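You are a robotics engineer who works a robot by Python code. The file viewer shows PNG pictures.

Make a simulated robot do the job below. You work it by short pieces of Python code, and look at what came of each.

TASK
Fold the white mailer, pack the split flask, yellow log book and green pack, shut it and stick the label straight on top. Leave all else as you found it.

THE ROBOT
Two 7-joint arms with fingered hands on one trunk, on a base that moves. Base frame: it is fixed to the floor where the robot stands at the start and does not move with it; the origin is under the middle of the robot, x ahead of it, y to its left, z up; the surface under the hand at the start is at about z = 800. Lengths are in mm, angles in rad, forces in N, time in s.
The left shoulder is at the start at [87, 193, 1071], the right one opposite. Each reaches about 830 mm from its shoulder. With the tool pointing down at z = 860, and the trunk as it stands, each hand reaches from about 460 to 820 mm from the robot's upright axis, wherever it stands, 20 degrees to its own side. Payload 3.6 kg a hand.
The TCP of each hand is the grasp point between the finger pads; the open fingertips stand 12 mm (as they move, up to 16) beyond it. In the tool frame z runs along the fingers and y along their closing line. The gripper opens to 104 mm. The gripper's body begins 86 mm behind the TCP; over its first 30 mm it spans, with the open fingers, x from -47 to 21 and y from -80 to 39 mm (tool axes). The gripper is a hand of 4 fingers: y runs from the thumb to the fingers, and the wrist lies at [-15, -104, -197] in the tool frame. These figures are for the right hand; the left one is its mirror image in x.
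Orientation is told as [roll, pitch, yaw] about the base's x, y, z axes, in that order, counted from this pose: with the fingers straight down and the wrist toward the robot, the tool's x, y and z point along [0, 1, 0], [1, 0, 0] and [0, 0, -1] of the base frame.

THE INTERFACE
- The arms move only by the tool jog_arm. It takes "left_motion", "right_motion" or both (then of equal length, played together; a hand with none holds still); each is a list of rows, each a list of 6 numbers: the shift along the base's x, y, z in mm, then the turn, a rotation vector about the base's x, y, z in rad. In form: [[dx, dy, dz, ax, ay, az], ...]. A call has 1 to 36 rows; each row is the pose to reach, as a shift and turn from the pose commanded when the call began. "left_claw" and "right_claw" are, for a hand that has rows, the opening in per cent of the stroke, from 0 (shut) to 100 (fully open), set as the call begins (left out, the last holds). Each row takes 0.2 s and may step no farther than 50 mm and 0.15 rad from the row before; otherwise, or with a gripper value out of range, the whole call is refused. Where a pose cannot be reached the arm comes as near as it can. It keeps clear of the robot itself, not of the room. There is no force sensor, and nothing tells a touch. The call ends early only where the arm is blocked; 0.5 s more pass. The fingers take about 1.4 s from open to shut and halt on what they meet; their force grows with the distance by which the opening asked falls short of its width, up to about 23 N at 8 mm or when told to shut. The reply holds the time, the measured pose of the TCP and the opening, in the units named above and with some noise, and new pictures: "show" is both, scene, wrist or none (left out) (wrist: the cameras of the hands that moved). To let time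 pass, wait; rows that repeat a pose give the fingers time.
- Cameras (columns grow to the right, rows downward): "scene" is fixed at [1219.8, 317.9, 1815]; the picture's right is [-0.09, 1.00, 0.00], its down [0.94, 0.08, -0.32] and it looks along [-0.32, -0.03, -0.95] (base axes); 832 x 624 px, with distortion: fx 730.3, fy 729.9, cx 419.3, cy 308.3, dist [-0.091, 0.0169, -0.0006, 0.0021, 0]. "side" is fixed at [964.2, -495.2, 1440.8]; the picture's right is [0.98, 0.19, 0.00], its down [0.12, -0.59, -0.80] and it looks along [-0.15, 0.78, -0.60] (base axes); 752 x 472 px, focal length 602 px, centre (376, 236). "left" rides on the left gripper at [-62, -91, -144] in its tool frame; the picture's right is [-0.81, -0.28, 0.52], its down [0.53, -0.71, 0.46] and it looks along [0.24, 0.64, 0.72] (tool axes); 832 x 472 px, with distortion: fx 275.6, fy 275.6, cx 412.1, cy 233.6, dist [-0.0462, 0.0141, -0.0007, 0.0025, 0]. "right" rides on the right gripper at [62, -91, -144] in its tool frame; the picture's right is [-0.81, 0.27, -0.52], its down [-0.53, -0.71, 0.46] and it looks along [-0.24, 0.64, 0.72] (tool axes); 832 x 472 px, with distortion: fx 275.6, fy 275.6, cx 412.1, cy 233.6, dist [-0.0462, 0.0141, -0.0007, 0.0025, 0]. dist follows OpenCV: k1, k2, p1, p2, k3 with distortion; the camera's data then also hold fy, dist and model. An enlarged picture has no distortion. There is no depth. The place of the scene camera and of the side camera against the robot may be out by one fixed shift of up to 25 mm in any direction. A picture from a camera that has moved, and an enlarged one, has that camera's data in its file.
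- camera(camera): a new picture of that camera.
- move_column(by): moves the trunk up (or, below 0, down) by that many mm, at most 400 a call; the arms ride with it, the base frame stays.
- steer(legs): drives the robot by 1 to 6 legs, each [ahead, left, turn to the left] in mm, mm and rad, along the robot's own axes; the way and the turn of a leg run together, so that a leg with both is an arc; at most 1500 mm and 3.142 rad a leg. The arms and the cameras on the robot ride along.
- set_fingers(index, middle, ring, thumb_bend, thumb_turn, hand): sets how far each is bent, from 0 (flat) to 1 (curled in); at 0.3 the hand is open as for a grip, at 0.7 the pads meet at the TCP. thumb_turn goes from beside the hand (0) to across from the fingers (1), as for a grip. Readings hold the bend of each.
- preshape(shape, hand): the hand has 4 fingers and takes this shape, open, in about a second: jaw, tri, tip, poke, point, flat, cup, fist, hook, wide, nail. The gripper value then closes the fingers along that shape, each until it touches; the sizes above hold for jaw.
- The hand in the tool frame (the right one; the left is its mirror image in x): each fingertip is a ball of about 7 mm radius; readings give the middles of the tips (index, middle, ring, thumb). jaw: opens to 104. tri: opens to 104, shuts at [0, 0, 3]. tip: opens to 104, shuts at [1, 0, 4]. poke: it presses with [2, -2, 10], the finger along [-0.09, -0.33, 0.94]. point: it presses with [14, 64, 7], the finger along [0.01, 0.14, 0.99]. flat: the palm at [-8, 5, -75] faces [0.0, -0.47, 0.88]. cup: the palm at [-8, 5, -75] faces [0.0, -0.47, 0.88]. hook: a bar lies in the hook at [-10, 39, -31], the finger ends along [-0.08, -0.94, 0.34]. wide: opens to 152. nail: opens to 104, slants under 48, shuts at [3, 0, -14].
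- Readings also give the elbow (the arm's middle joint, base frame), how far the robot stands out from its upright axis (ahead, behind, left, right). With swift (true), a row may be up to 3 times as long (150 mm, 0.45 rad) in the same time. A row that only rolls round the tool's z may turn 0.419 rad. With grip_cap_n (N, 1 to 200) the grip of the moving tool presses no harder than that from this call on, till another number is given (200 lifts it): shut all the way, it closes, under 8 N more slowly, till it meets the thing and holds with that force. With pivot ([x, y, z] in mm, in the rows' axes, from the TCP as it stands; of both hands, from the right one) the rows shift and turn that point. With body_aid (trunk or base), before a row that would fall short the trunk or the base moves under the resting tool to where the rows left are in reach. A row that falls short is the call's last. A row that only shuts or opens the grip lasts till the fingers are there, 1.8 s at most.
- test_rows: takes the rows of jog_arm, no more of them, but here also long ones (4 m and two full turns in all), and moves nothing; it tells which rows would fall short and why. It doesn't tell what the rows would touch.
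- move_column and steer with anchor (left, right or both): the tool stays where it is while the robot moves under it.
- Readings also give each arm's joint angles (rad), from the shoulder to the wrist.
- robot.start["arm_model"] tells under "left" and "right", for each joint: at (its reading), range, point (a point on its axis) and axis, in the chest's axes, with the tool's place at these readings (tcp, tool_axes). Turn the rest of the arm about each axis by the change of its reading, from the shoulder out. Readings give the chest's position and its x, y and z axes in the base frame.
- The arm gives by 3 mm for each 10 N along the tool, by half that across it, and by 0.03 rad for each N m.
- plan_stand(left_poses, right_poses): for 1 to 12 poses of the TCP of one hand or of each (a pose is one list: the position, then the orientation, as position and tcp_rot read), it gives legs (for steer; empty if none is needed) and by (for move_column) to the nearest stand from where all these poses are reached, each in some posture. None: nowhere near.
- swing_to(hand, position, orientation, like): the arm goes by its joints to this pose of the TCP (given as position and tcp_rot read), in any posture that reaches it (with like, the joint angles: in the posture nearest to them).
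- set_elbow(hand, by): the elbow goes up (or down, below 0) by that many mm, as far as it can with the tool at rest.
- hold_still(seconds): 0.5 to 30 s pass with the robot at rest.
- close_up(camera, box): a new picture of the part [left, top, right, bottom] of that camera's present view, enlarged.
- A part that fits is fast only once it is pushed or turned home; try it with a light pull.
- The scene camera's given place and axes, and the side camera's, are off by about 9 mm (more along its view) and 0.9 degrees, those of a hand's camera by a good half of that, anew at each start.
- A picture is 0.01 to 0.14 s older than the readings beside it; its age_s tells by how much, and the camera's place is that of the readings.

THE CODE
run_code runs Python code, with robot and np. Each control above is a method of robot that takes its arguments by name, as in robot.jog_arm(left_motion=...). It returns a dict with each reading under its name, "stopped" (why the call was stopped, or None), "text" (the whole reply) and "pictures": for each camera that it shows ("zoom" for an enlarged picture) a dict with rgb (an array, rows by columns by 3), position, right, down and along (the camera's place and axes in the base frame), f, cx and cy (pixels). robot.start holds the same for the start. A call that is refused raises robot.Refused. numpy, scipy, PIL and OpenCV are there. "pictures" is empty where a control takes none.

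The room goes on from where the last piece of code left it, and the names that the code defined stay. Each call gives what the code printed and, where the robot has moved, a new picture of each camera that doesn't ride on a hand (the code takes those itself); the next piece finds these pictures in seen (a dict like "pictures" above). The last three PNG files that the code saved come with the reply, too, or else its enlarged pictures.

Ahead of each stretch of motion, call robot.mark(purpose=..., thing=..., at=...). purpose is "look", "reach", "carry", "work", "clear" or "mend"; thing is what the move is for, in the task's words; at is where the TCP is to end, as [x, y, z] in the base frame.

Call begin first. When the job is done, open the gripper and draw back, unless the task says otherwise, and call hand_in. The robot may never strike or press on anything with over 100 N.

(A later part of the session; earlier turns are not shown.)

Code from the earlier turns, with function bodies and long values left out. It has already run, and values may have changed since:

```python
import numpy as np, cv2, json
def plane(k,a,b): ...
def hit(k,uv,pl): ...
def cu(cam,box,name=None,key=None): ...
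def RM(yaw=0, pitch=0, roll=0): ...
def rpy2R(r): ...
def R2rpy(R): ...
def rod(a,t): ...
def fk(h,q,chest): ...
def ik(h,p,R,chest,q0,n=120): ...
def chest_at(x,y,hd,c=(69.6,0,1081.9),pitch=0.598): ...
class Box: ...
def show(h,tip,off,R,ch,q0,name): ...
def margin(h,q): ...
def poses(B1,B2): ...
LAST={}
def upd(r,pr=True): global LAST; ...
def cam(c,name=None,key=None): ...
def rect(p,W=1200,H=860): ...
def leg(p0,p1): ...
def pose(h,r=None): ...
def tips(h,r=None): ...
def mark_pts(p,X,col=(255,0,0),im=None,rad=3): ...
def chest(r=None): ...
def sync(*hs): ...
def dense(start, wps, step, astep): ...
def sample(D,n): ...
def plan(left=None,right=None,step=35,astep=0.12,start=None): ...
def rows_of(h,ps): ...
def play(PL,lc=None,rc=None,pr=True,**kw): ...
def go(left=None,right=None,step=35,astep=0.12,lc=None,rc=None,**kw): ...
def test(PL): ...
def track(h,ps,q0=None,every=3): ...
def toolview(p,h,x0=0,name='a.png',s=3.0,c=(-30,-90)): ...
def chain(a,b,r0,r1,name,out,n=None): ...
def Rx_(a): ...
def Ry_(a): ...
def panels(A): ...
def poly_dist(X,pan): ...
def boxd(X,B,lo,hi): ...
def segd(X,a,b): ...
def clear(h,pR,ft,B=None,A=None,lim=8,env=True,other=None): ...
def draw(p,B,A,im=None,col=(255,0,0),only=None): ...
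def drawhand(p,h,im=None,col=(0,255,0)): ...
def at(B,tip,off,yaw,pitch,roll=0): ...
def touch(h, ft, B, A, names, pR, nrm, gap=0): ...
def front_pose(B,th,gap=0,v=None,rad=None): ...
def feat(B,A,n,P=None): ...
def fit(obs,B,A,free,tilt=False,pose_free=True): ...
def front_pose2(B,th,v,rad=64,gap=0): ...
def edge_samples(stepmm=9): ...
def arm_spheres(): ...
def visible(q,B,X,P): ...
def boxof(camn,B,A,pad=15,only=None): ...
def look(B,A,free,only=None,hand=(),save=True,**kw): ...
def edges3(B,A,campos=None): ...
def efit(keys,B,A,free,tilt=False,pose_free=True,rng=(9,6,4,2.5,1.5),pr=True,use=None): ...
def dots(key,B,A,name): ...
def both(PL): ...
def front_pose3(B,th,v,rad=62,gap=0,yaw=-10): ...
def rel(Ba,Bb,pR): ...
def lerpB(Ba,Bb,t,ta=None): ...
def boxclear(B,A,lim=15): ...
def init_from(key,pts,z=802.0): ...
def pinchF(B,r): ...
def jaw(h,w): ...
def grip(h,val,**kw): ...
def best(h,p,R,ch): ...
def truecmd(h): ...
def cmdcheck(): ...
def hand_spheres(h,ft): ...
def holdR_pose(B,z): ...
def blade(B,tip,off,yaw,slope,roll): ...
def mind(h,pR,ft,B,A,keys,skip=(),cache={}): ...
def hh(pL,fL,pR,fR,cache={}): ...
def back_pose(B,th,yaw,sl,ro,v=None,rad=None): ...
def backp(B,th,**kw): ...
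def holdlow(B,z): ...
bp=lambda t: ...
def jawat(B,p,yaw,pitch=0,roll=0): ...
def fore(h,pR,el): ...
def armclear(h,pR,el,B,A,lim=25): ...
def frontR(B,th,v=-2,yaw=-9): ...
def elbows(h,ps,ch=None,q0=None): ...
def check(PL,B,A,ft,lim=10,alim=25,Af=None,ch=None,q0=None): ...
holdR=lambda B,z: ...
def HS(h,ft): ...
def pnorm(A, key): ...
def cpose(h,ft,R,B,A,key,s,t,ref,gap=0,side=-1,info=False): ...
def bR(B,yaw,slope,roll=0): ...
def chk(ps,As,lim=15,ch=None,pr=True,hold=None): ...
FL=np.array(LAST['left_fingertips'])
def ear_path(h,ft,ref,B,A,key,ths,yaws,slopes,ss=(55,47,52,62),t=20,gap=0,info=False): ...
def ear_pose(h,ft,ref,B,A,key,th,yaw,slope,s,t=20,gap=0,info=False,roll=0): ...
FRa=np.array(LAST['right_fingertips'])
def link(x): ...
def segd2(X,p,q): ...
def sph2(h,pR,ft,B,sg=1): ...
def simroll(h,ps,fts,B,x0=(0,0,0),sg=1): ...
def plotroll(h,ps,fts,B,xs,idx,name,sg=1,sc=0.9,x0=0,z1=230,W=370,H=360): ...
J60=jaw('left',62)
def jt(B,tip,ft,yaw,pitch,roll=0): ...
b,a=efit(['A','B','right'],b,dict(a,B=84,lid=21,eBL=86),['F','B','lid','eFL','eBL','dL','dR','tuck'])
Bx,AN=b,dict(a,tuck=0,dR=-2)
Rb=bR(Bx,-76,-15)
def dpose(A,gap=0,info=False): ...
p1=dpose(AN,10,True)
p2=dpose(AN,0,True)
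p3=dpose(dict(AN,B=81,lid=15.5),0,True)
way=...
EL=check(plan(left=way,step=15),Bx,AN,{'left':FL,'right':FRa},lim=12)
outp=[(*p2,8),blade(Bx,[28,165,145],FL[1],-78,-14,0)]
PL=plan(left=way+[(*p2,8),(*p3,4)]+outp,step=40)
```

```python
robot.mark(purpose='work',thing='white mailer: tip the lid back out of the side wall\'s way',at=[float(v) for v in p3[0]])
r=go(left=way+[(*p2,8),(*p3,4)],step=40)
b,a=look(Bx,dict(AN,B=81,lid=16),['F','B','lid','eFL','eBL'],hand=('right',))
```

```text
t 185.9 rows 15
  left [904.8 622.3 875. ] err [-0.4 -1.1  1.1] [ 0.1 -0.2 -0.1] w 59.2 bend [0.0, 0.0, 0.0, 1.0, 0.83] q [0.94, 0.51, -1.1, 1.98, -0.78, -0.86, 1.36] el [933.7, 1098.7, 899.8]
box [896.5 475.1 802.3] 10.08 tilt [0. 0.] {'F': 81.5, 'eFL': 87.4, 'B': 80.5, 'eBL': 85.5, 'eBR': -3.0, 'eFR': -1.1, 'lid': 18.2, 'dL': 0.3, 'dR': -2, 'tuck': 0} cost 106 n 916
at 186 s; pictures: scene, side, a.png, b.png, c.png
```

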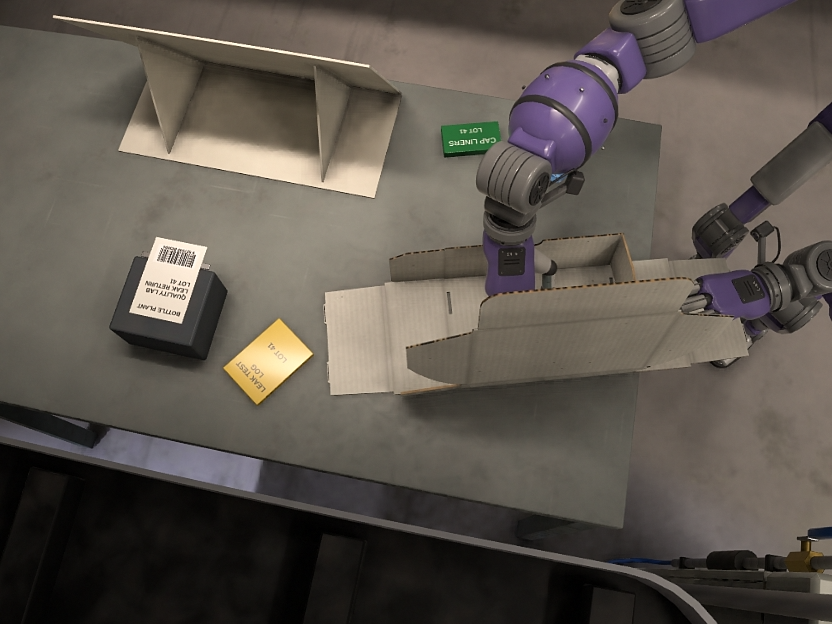

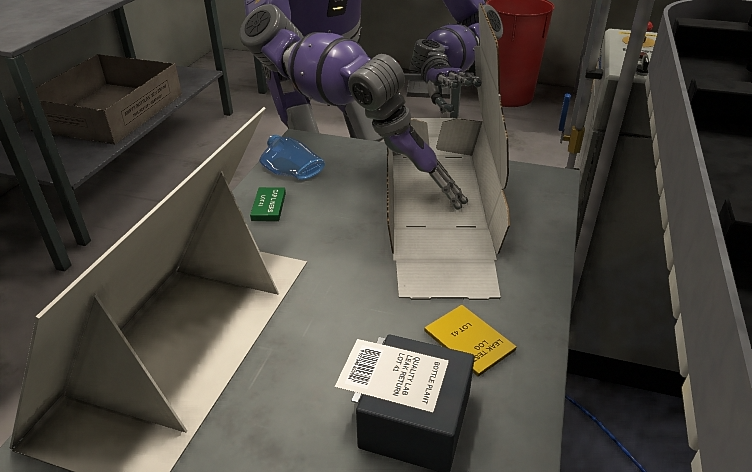

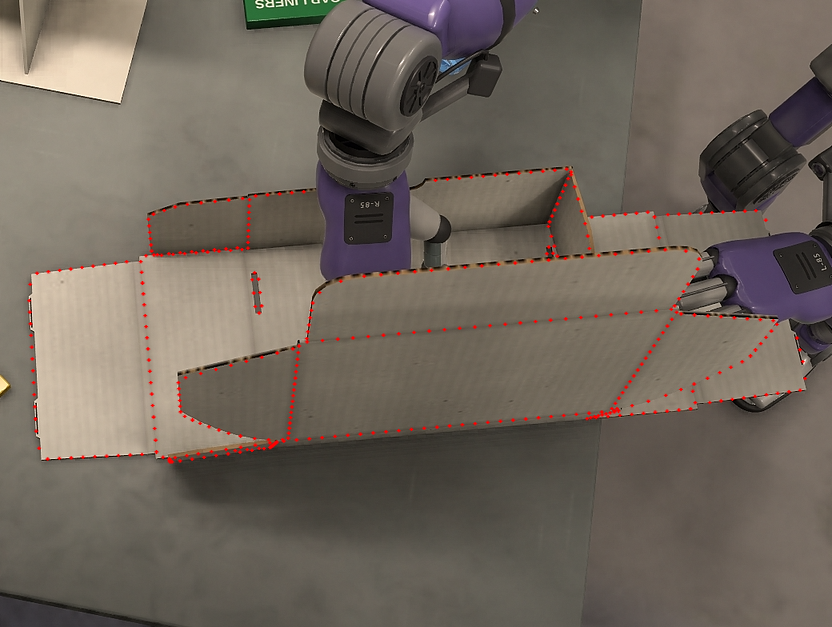

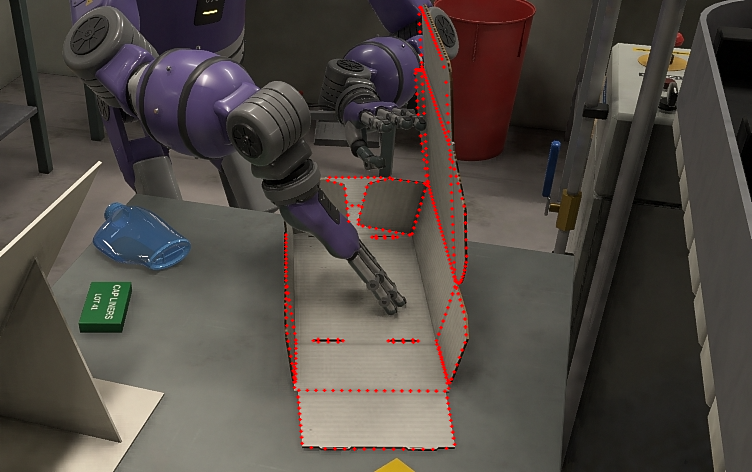

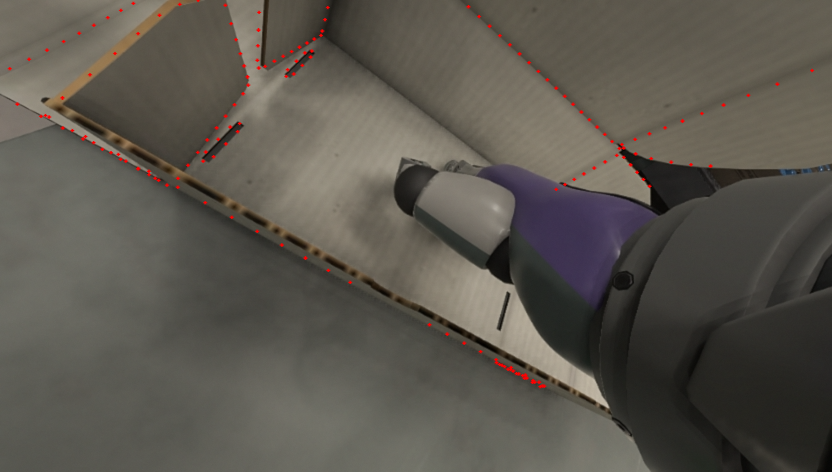

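```python
Bx,AN=b,dict(a)
W=[jt(Bx,[3,v,z],J60,-90,p) for v,z,p in ((228,-70,48),(215,-20,48),(195,15,48),(172,50,47),(150,85,46),(130,120,45),(105,130,44),(85,116,42),(75,96,40))]
way=[blade(Bx,[35,150,165],FL[1],-79,-14,0),jt(Bx,[12,275,75],J60,-86,50),jt(Bx,[3,326,20],J60,-90,48),jt(Bx,[3,326,-45],J60,-90,48),jt(Bx,[3,295,-72],J60,-90,48),W[0]]
PL=plan(left=way,step=15); EL=check(PL,Bx,AN,{'left':J60,'right':FRa},lim=12); print(np.array([e[0] for e in EL['left']])[::6]); print(np.array([e[1] for e in EL['left']])[::6].round(2))
PL=plan(left=way,step=38); test(PL); print(len(PL['left']))
test(plan(left=way+W[1:],step=38))
```

```text
0 L eBL:middle_tip 8  
26 L iL:middle1 11  
27 L iL:palm 11  
[[ 934.8 1110.4  902.3]
 [ 938.6 1186.   916.5]
 [ 937.1 1254.2  948.6]
 [ 924.5 1265.   945.2]
 [ 909.1 1216.3  906.5]]
[[ 0.9  0.5 -1.1  2.  -0.8 -0.9  1.4]
 [ 0.8  0.7 -1.1  2.2 -0.9 -0.8  1.4]
 [ 0.5  0.9 -1.2  2.3 -1.3 -0.8  1.7]
 [ 0.5  0.9 -1.2  2.1 -1.6 -0.7  2. ]
 [ 0.6  0.7 -1.2  1.8 -1.7 -0.7  2.2]]
every row is in reach
left fingertips at the last pose, as now bent (base frame): [[839.0, 678.0, 797.0], [863.0, 673.0, 803.0], [884.0, 686.0, 795.0], [840.0, 719.0, 735.0]]
11
every row is in reach
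left fingertips at the last pose, as now bent (base frame): [[868.0, 519.0, 960.0], [891.0, 513.0, 965.0], [912.0, 527.0, 958.0], [867.0, 568.0, 904.0]]
at 186 s; pictures: scene, side
```

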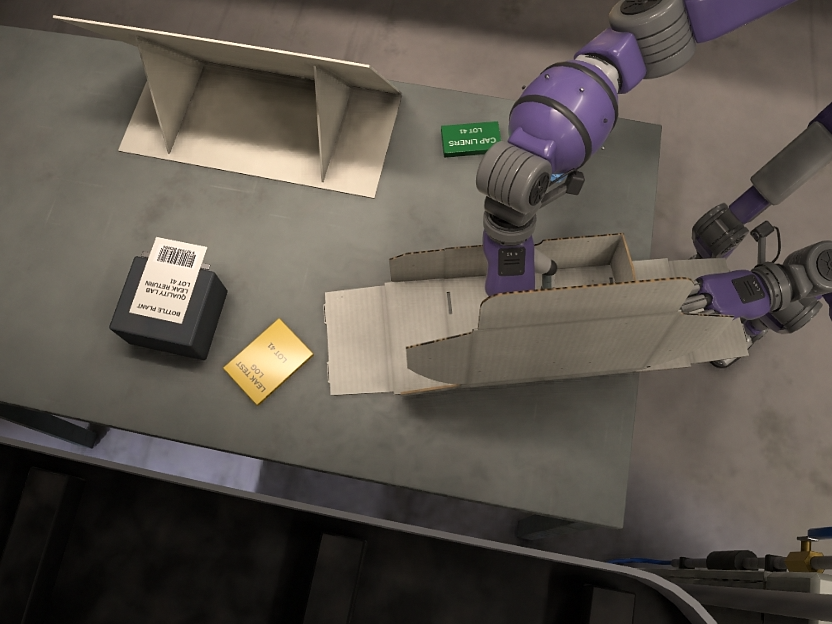

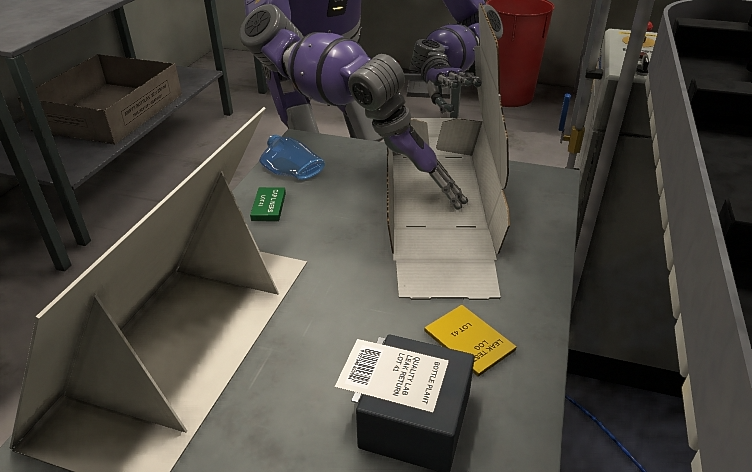

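```python
robot.mark(purpose='reach',thing='white mailer: under the left side wall',at=[float(v) for v in W[0][0]])
r=go(left=[(*way[0],22),(*way[1],24),(*way[2],26)]+way[3:],step=32,lc=62); print(r['left_fingertips'],r['left_shape'])
b,a=look(Bx,AN,['F','B','lid','eFL','eBL','dL','oL'],hand=('right',))
```

```text
t 189.6 rows 16
  left [842.2 723.2 707.6] err [-1.5 -3.3  0.5] [ 0.  -0.   0.2] w 65.9 bend [0.45, 0.45, 0.45, 0.44, 0.99] q [0.65, 0.63, -1.2, 1.72, -1.6, -0.61, 2.12] el [902.7, 1185.6, 893.0]
[[-6.2, 38.4, 4.0], [11.6, 40.2, 3.7], [26.8, 39.5, 0.9], [-0.5, -40.3, 2.5]] jaw
box [896.5 475.  802.3] 10.06 tilt [0. 0.] {'F': 81.3, 'eFL': 86.9, 'B': 80.2, 'eBL': 85.8, 'eBR': -3.0, 'eFR': -1.1, 'lid': 18.6, 'dL': 1.2, 'dR': -2, 'tuck': 0, 'oL': -0.1} cost 109 n 932
at 190 s; pictures: scene, side, a.png, b.png, c.png
```

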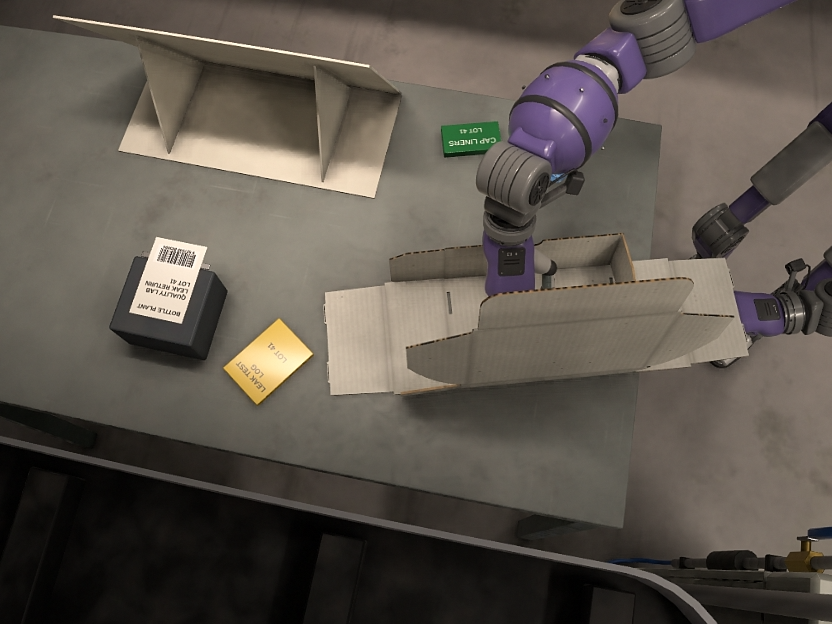

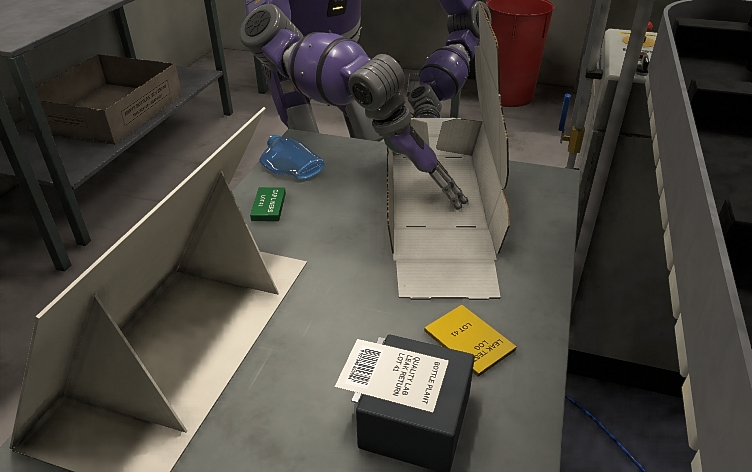

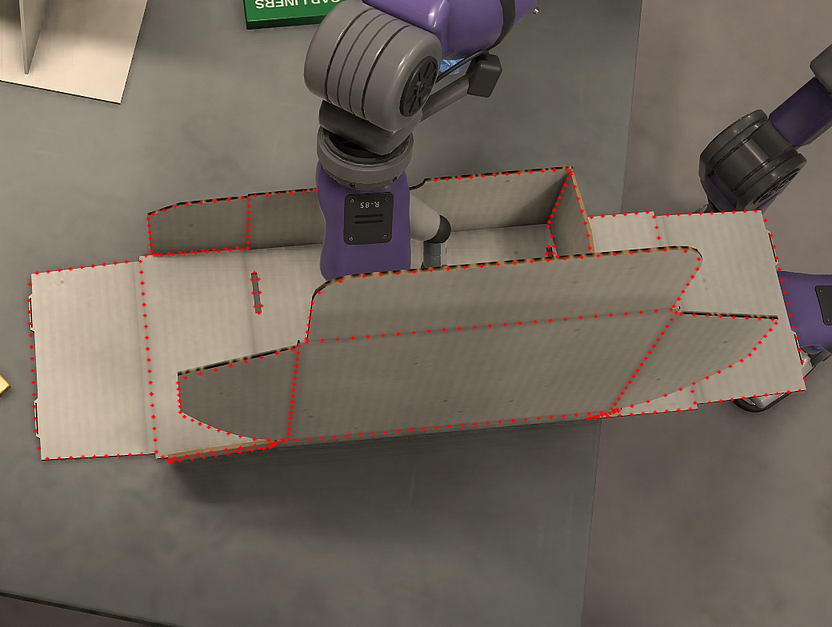

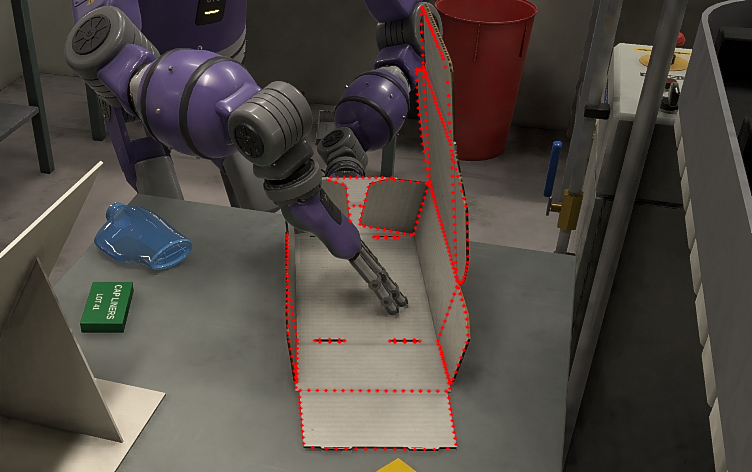

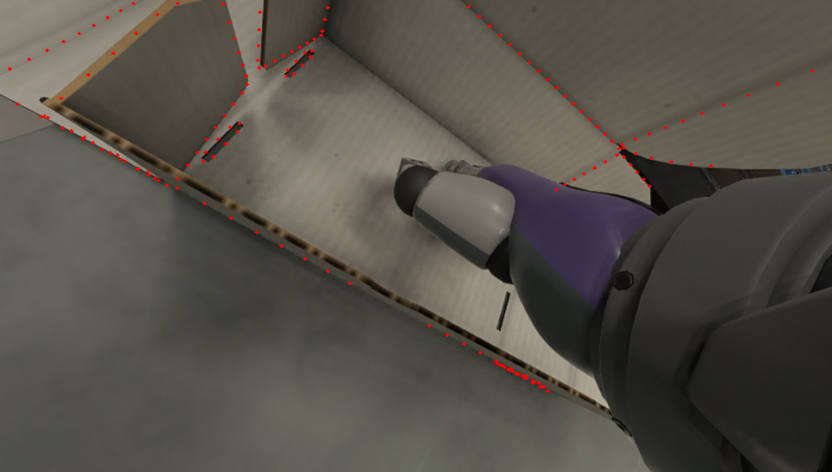

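```python
Bx,AN=b,dict(a); J60=np.array(LAST['left_fingertips'])
W=[jt(Bx,[3,v,z],J60,-90,p) for v,z,p in ((228,-70,48),(215,-20,48),(195,15,48),(175,45,47),(150,85,46),(130,120,45),(105,130,44),(85,116,42),(75,96,40))]
robot.mark(purpose='work',thing='white mailer: raise the left side wall',at=[float(v) for v in W[3][0]])
r=go(left=W[1:4],step=17)
b,a=look(Bx,dict(AN,oL=56,iL=8),['F','B','lid','eFL','eBL','dL','oL','iL'],hand=('right',))
```

```text
t 191.7 rows 8
  left [850.3 672.7 819.2] err [-1.9 -2.7 -1.2] [-0.2 -0.2  0.2] w 64.7 bend [0.45, 0.46, 0.45, 0.44, 0.99] q [0.85, 0.66, -1.18, 2.04, -0.88, -0.64, 1.49] el [942.6, 1150.4, 911.1]
box [896.5 475.2 802.3] 10.09 tilt [0. 0.] {'F': 81.2, 'eFL': 84.9, 'B': 80.2, 'eBL': 88.3, 'eBR': -3.0, 'eFR': -1.1, 'lid': 18.7, 'dL': 1.3, 'dR': -2, 'tuck': 0, 'oL': 57.2, 'iL': 7.0} cost 105 n 934
at 192 s; pictures: scene, side, a.png, b.png, c.png
```

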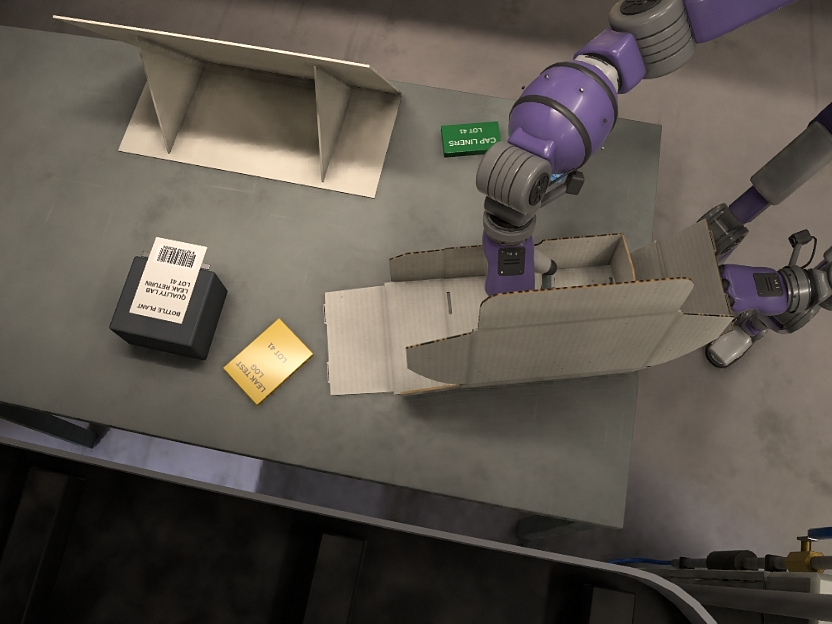

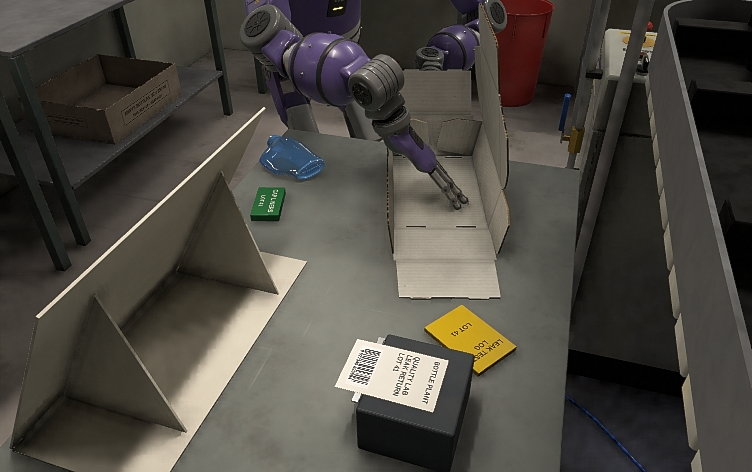

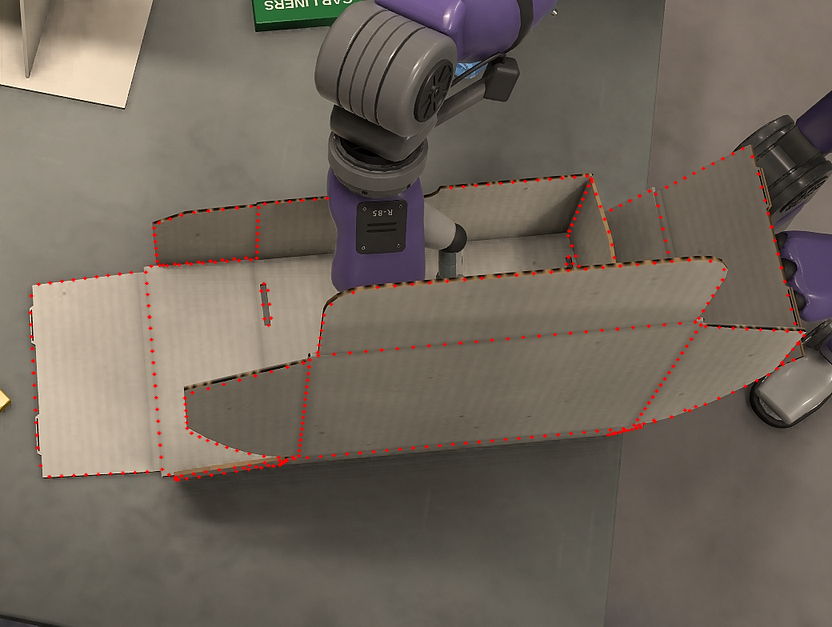

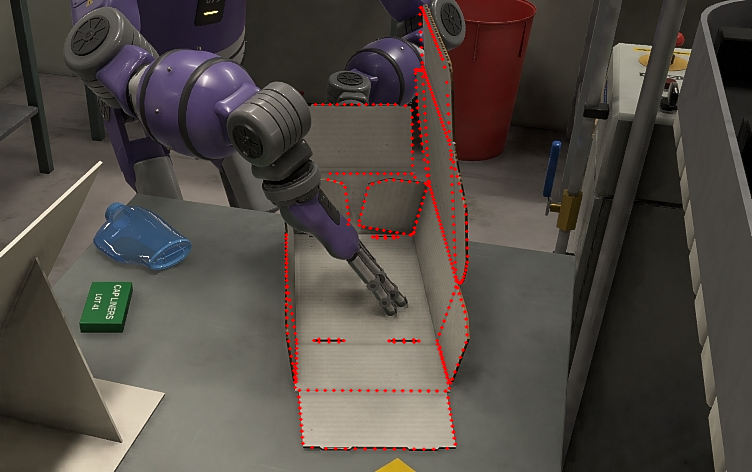

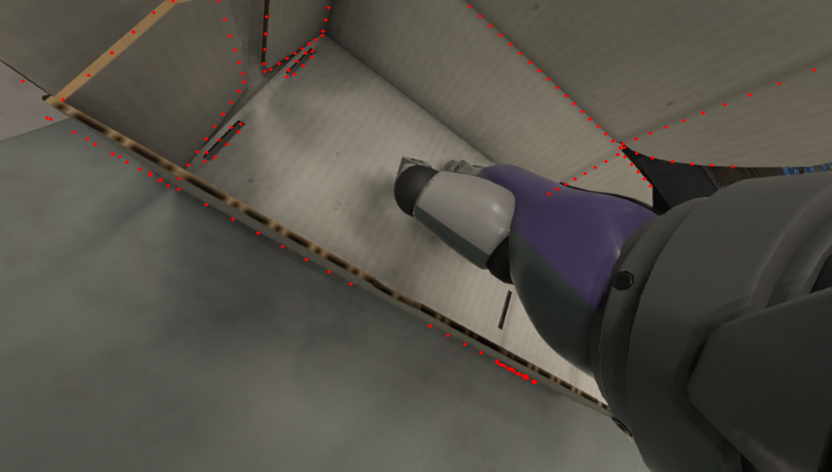

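```python
robot.mark(purpose='work',thing='white mailer: roll the left side wall',at=[float(v) for v in W[6][0]])
r=go(left=[W[4],W[5],jt(Bx,[3,114,128],J60,-90,44.5)],step=14)
b,a=look(Bx,dict(a,oL=90,iL=28,eFL=89,eBL=89),['F','B','lid','eFL','eBL','dL','oL','iL'],hand=('right',))
```

```text
t 193.8 rows 8
  left [861.5 615.7 905.8] err [-1.2 -0.8  1. ] [-0.3 -0.1 -0. ] w 64.6 bend [0.47, 0.45, 0.45, 0.44, 0.99] q [1.18, 0.59, -1.22, 2.1, -0.38, -0.82, 1.21] el [981.5, 1076.8, 944.5]
box [896.6 475.  802.3] 10.11 tilt [0. 0.] {'F': 80.5, 'eFL': 106.8, 'B': 80.4, 'eBL': 101.2, 'eBR': -3.0, 'eFR': -1.1, 'lid': 18.4, 'dL': 1.6, 'dR': -2, 'tuck': 0, 'oL': 93.4, 'iL': 19.3} cost 110 n 914
at 194 s; pictures: scene, side, a.png, b.png, c.png
```

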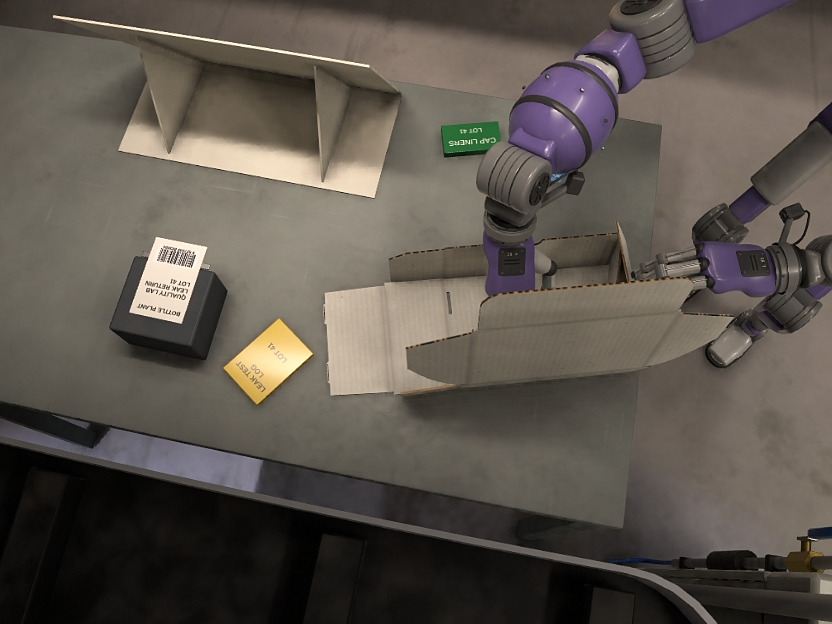

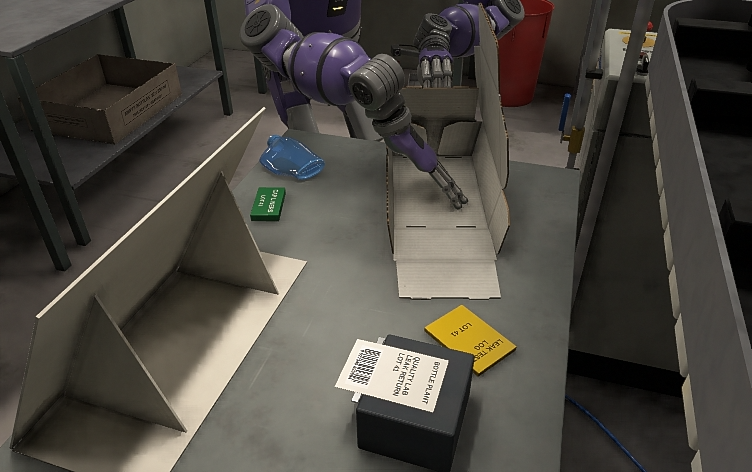

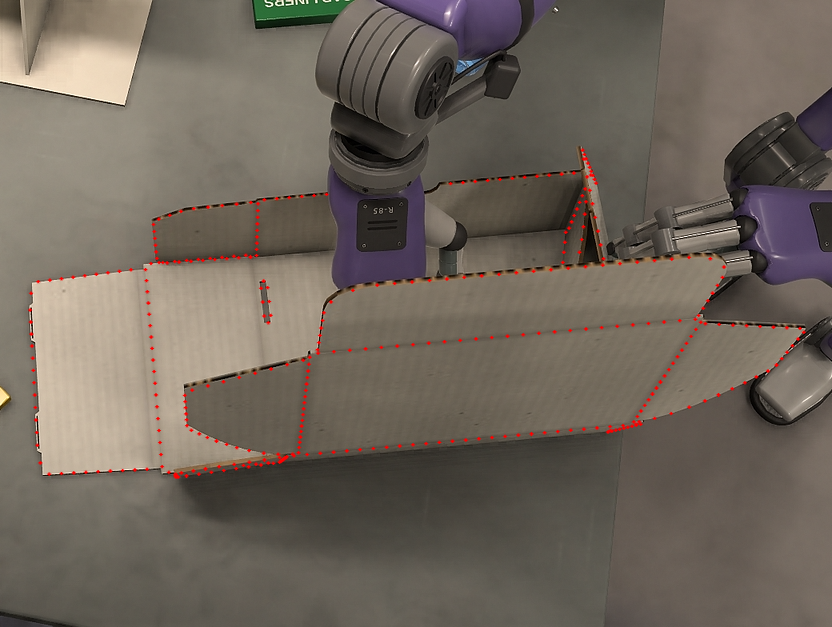

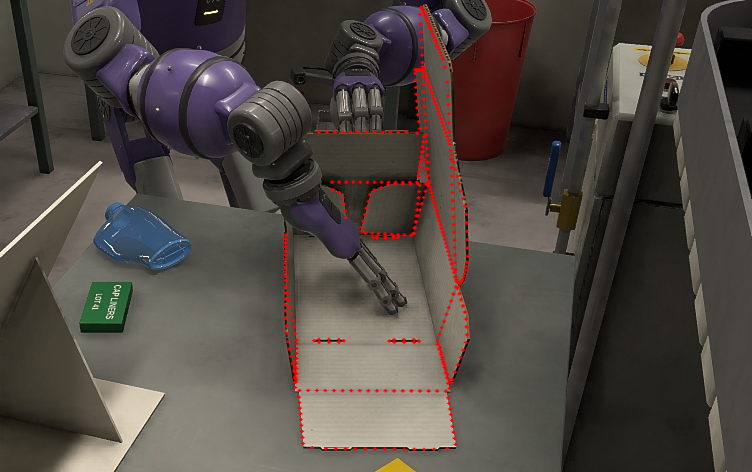

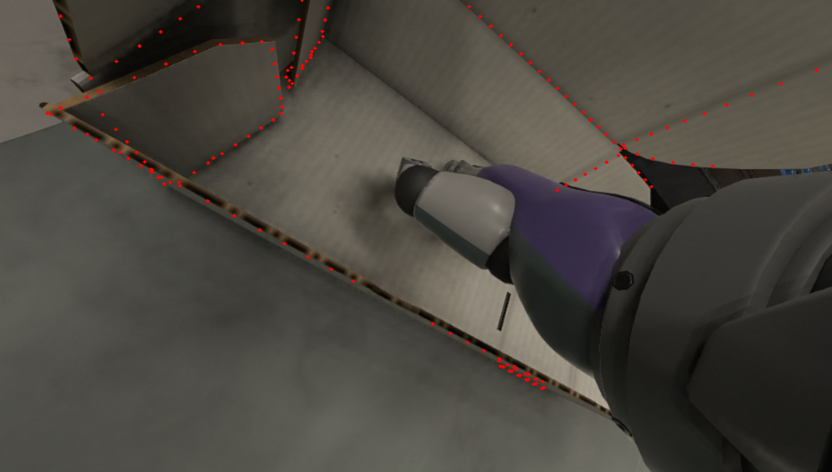

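```python
Bx,AN=b,dict(a)
W2=[jt(Bx,[3,v,z],J60,-90,p) for v,z,p in ((98,129,44),(83,115,42),(76,96,40))]
print(Bx.b(W2[-1][0]+W2[-1][1]@J60[3]))
robot.mark(purpose='work',thing='white mailer: roll the left side wall',at=[float(v) for v in W2[-1][0]])
r=go(left=W2,step=9); print(r['left_fingertips'])
b,a=look(Bx,dict(a,oL=89,iL=88,eFL=92,eBL=92),['F','B','lid','eFL','eBL','oL','iL'],hand=('right',))
print(Bx.b(tips('left')))
```

```text
[ -9.1 138.4  45.2]
t 195.5 rows 6
  left [868.2 580.3 876.3] err [-0.8 -0.7  1. ] [-0.4  0.   0. ] w 66.8 bend [0.45, 0.43, 0.45, 0.44, 0.99] q [1.25, 0.5, -1.26, 1.92, -0.29, -0.78, 1.19] el [976.6, 1047.0, 950.0]
[[-6.2, 40.4, 3.7], [11.3, 41.1, 4.4], [26.8, 39.5, 0.9], [-0.5, -40.3, 2.5]]
box [896.  474.6 802.3] 10.36 tilt [0. 0.] {'F': 79.4, 'eFL': 88.6, 'B': 80.8, 'eBL': 104.3, 'eBR': -3.0, 'eFR': -1.1, 'lid': 18.3, 'dL': 1.6, 'dR': -2, 'tuck': 0, 'oL': 92.6, 'iL': 81.6} cost 100 n 854
[[-15.6  75.5  97.4]
 [  1.9  74.5  97.3]
 [ 17.4  78.   98.9]
 [-10.  137.7  46. ]]
at 196 s; pictures: scene, side, a.png, b.png, c.png
```

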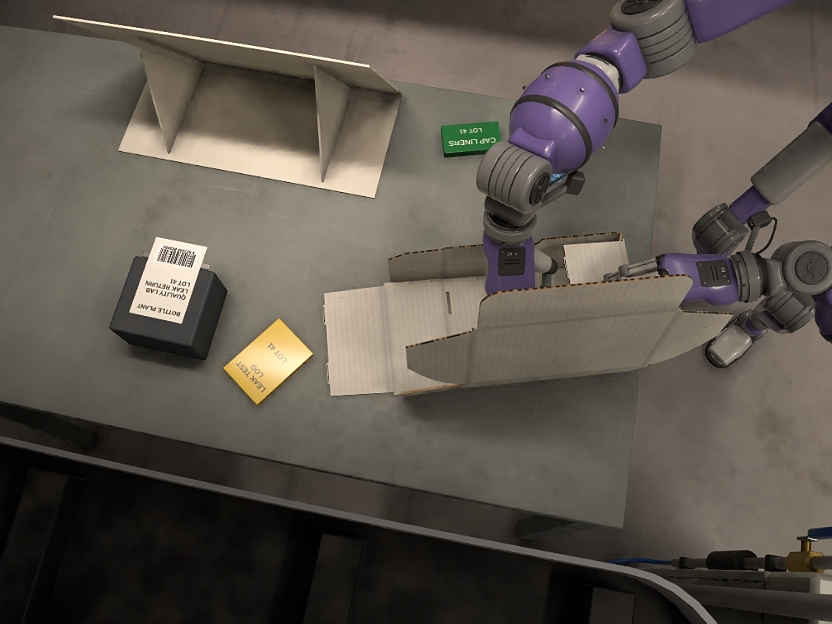

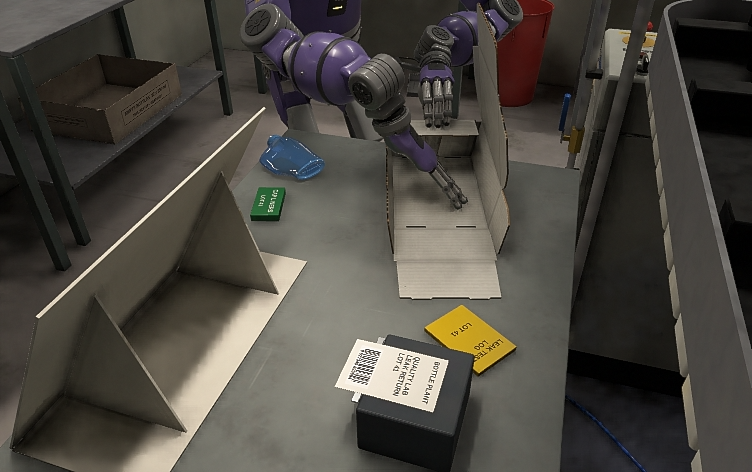

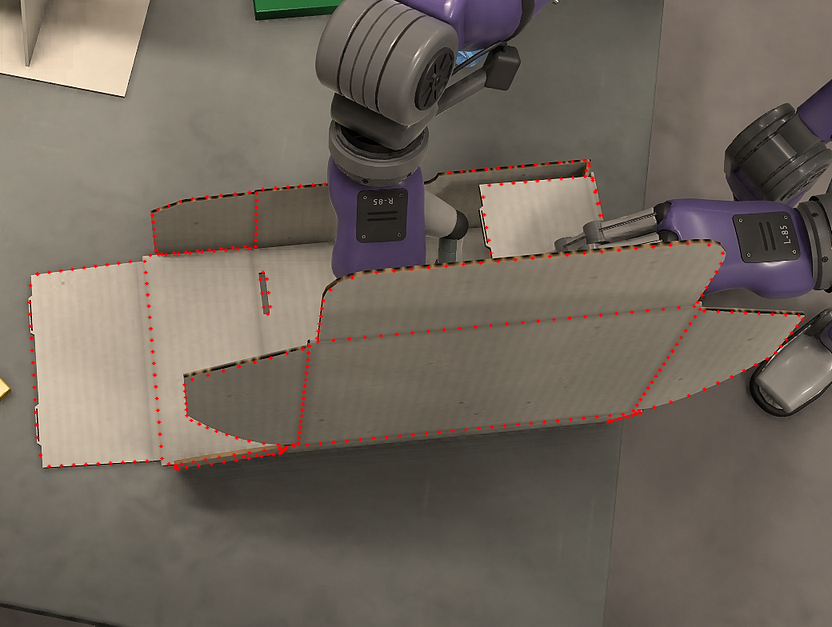

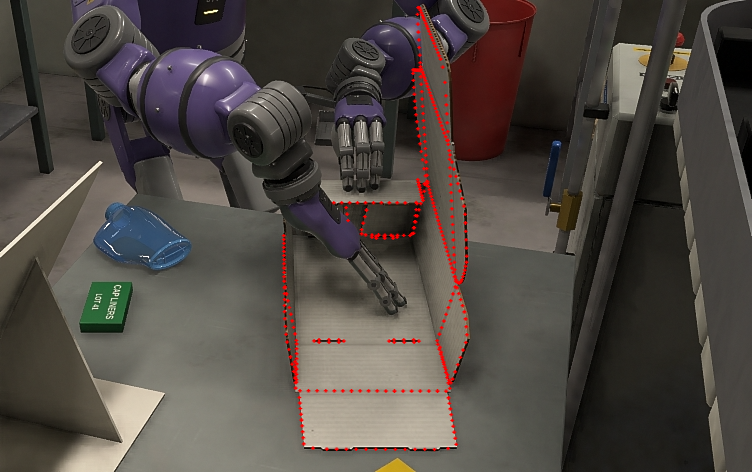

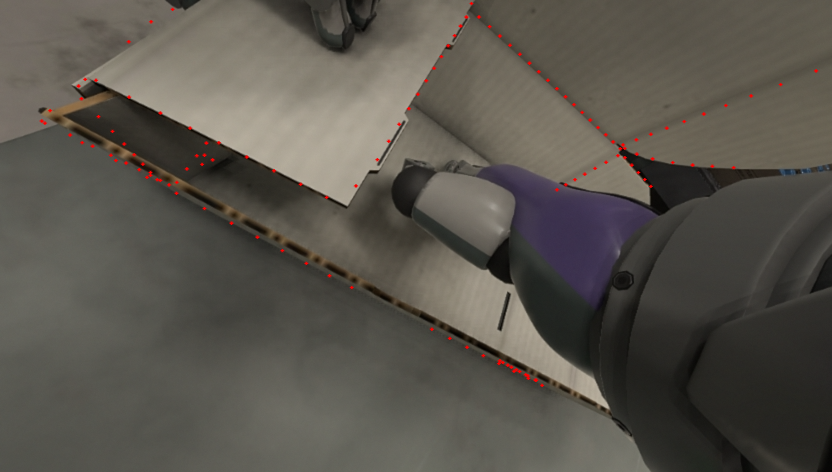

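```python
Bx,AN=b,dict(a)
def rollpose(B,th,r_=45,thv=137,thz=44,u=3,yaw=-90,sg=1):
    bb=np.radians(th/2); H=np.array([126-6.7*np.sin(bb),81.5+6.7*np.cos(bb)]); t=np.radians(th)
    d=np.array([-np.sin(t),np.cos(t)]); n=np.array([-np.cos(t),-np.sin(t)])*-1*np.array([1,1]); n=np.array([np.cos(t),np.sin(t)])
    f=H+r_*d+8.7*n; T=np.array([thv,thz]); e=f-T; dist=np.linalg.norm(e); w=dist-15.5
    pitch=np.degrees(np.arctan2(e[1],-e[0]))+np.degrees(np.arctan2(1.5,dist)); J=jaw('left' if sg>0 else 'right',w)
    return at(B,[u,sg*f[0],f[1]],J[1],yaw*sg,pitch),w/104*100,pitch,f,J
for th in (85,105,125,145,160,172,180):
    p,c,pi,f,J=rollpose(Bx,th); print(th,round(c),round(pi),f,clear('left',p,J,Bx,dict(AN,oL=90,iL=th,eFL=90,eBL=90,F=88,B=88),lim=5,env=False))
p105=rollpose(Bx,105); p125=rollpose(Bx,125)
r=go(left=[p105[0],p125[0]],step=8,astep=0.08,lc=p125[1]); print(r['left_fingertips'])
b,a=look(Bx,dict(a,oL=90,iL=122,eFL=95,eBL=95,F=84,B=84),['F','B','lid','oL','iL'],hand=('right',))
print(Bx.b(tips('left')))
```

```text
85 63 44 [77.4 99. ] oL:thumb_tip 2; iL:middle_tip 0
105 55 33 [75.  82.3] oL:thumb_tip 2; iL:middle_tip 0
125 45 22 [78.2 65.9] oL:thumb_tip 2; iL:middle_tip 0
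145 34 10 [86.7 51.6] oL:thumb_tip 2; iL:middle_tip 0
160 25 1 [95.8 43.4] dL:wrist 3; oL:thumb_tip 2; iL:middle_tip 0
172 17 -7 [104.4  38.6] dL:wrist 1; oL:thumb_tip 2; iL:middle_tip 0
180 11 -13 [110.6  36.5] eFL:index_tip 4; eBL:middle_tip 4; dL:wrist -0; oL:thumb_tip 1; iL:middle_tip 0
t 196.8 rows 4
  left [867.3 579.3 869.4] err [-1.4 -0.4  8.4] [-1.7 -0.4 -0.1] w 56.1 bend [0.46, 0.44, 0.48, 0.52, 1.0] q [1.46, 0.45, -1.33, 1.88, 0.2, -0.98, 1.01] el [993.1, 1005.1, 993.3]
[[-5.0, 38.3, 3.0], [11.0, 40.8, 2.6], [27.8, 36.9, 0.0], [-0.3, -28.8, 1.4]]
box [896.1 474.7 802.3] 10.36 tilt [0. 0.] {'F': 80.3, 'eFL': 95, 'B': 81.0, 'eBL': 95, 'eBR': -3.0, 'eFR': -1.1, 'lid': 18.4, 'dL': 1.6, 'dR': -2, 'tuck': 0, 'oL': 92.2, 'iL': 111.7} cost 96 n 838
[[-14.6  71.8  79.6]
 [  1.4  69.7  81. ]
 [ 18.2  74.2  81.9]
 [ -9.7 134.   54.3]]
at 197 s; pictures: scene, side, a.png, b.png, c.png
```

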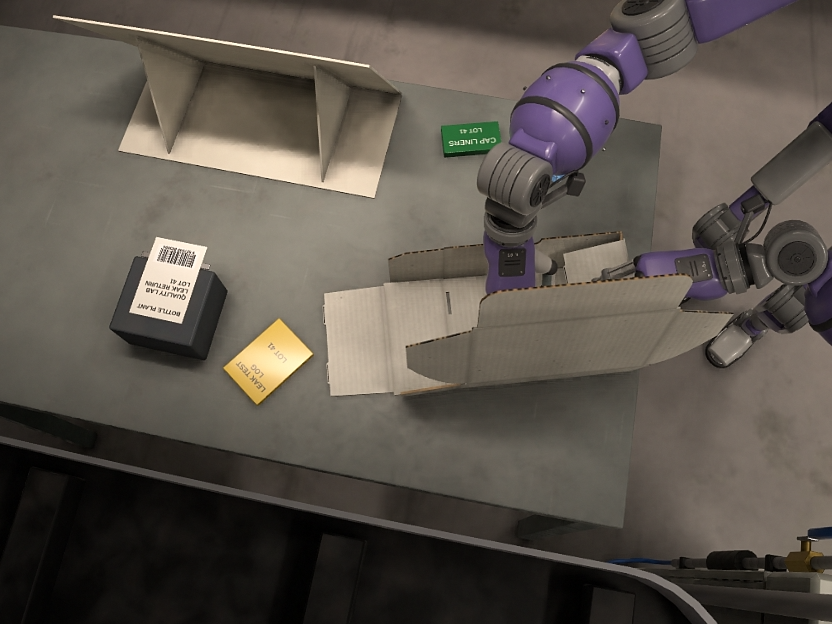

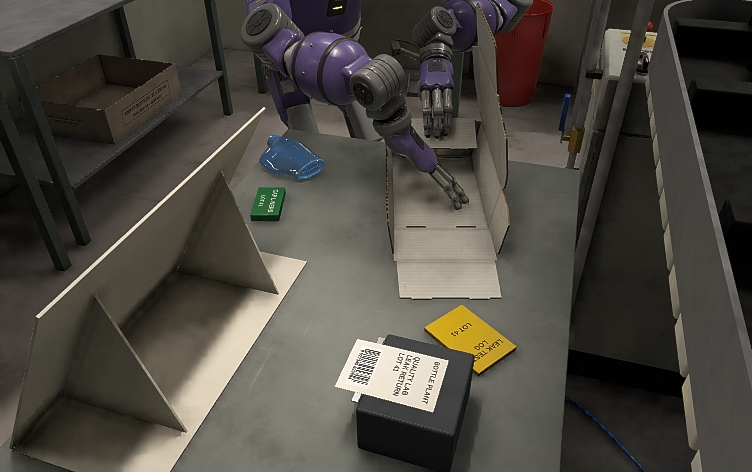

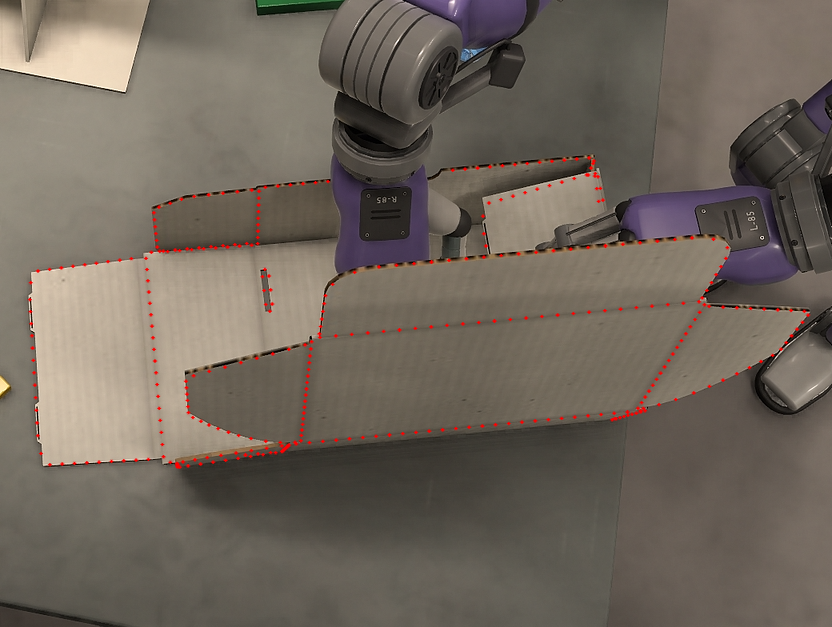

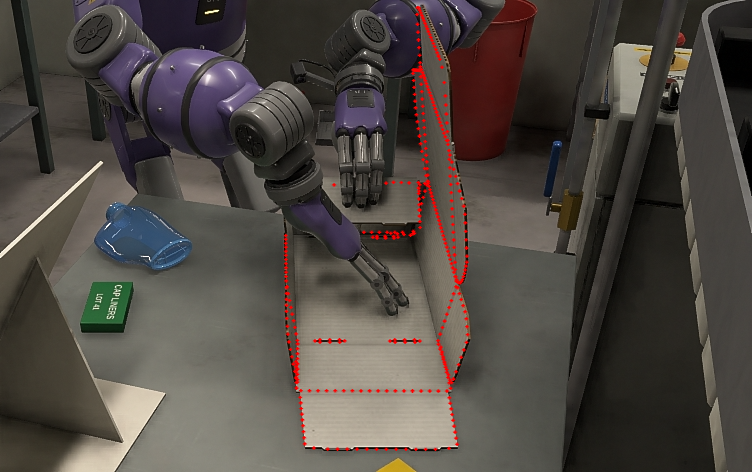

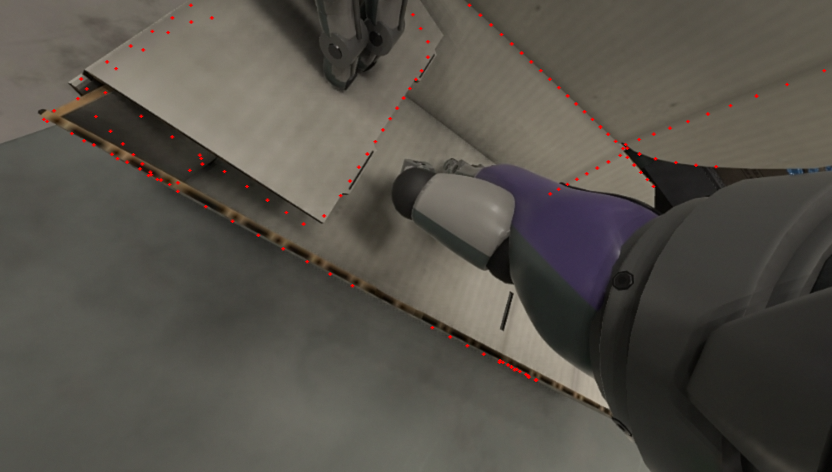

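```python
cu('right',[0,0,320,200],'a.png','ra'); cam('left','b.png','left'); cu('side',[380,100,520,190],'c.png','sb')
```

```text
at 197 s; pictures: a.png, b.png, c.png
```

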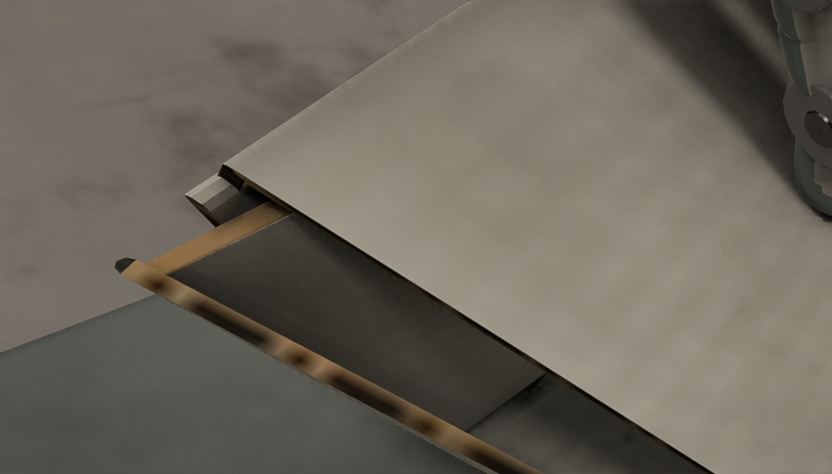

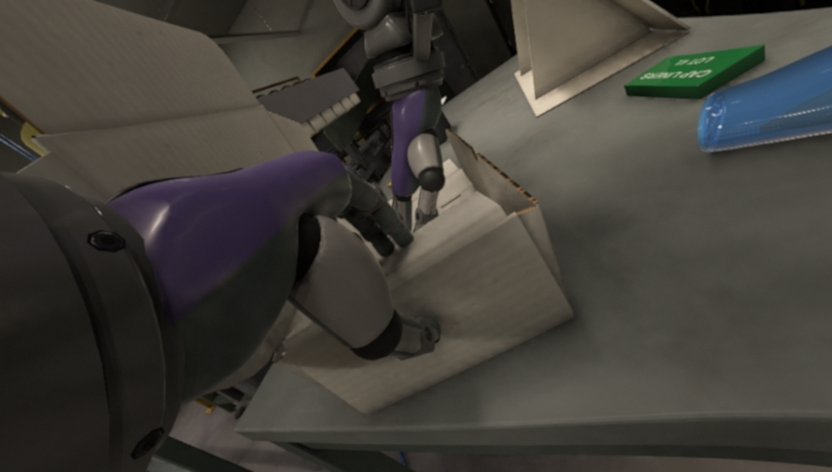

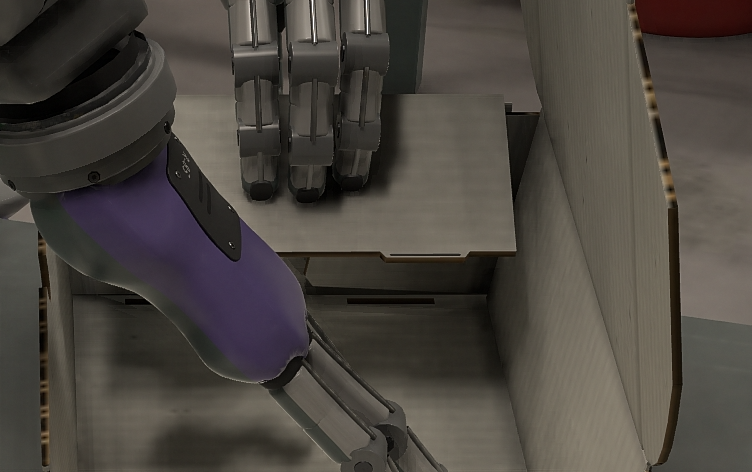

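```python
robot.mark(purpose='mend',thing='white mailer: ease the inner wall off the ears',at=[float(v) for v in jt(Bx,[3,82,98],J60,-90,41)[0]])
r=go(left=[jt(Bx,[3,77,88],J60,-90,33),jt(Bx,[3,82,98],J60,-90,41)],step=8,astep=0.09,lc=62); print(r['left_fingertips'])
b,a=look(Bx,dict(AN,oL=88,iL=85,eFL=89,eBL=89),['F','B','lid','oL','iL','eFL','eBL'],hand=('right','left'),save=False)
print(Bx.b(tips('left')))
dots('right',b,a,'a.png'); dots('left',b,a,'b.png'); cu('side',[380,100,520,190],'c.png','sb')
```

```text
t 198.1 rows 4
  left [865.5 585.5 876.5] err [-1.4 -0.5 -0.2] [ 0.1 -0.2 -0.1] w 65.3 bend [0.45, 0.46, 0.46, 0.45, 0.99] q [1.24, 0.51, -1.27, 1.95, -0.32, -0.79, 1.21] el [975.6, 1049.4, 947.1]
[[-5.0, 37.9, 4.0], [10.3, 39.1, 4.7], [28.2, 39.2, -0.5], [0.2, -41.0, 2.7]]
box [895.8 474.7 802.3] 10.45 tilt [0. 0.] {'F': 80.4, 'eFL': 77.4, 'B': 80.5, 'eBL': 83.8, 'eBR': -3.0, 'eFR': -1.1, 'lid': 18.3, 'dL': 1.6, 'dR': -2, 'tuck': 0, 'oL': 83.0, 'iL': 93.6} cost 101 n 985
[[-15.2  83.3  96. ]
 [  0.1  81.9  96.3]
 [ 18.   85.3 100.4]
 [ -9.8 143.8  45.3]]
at 198 s; pictures: scene, side, a.png, b.png, c.png
```

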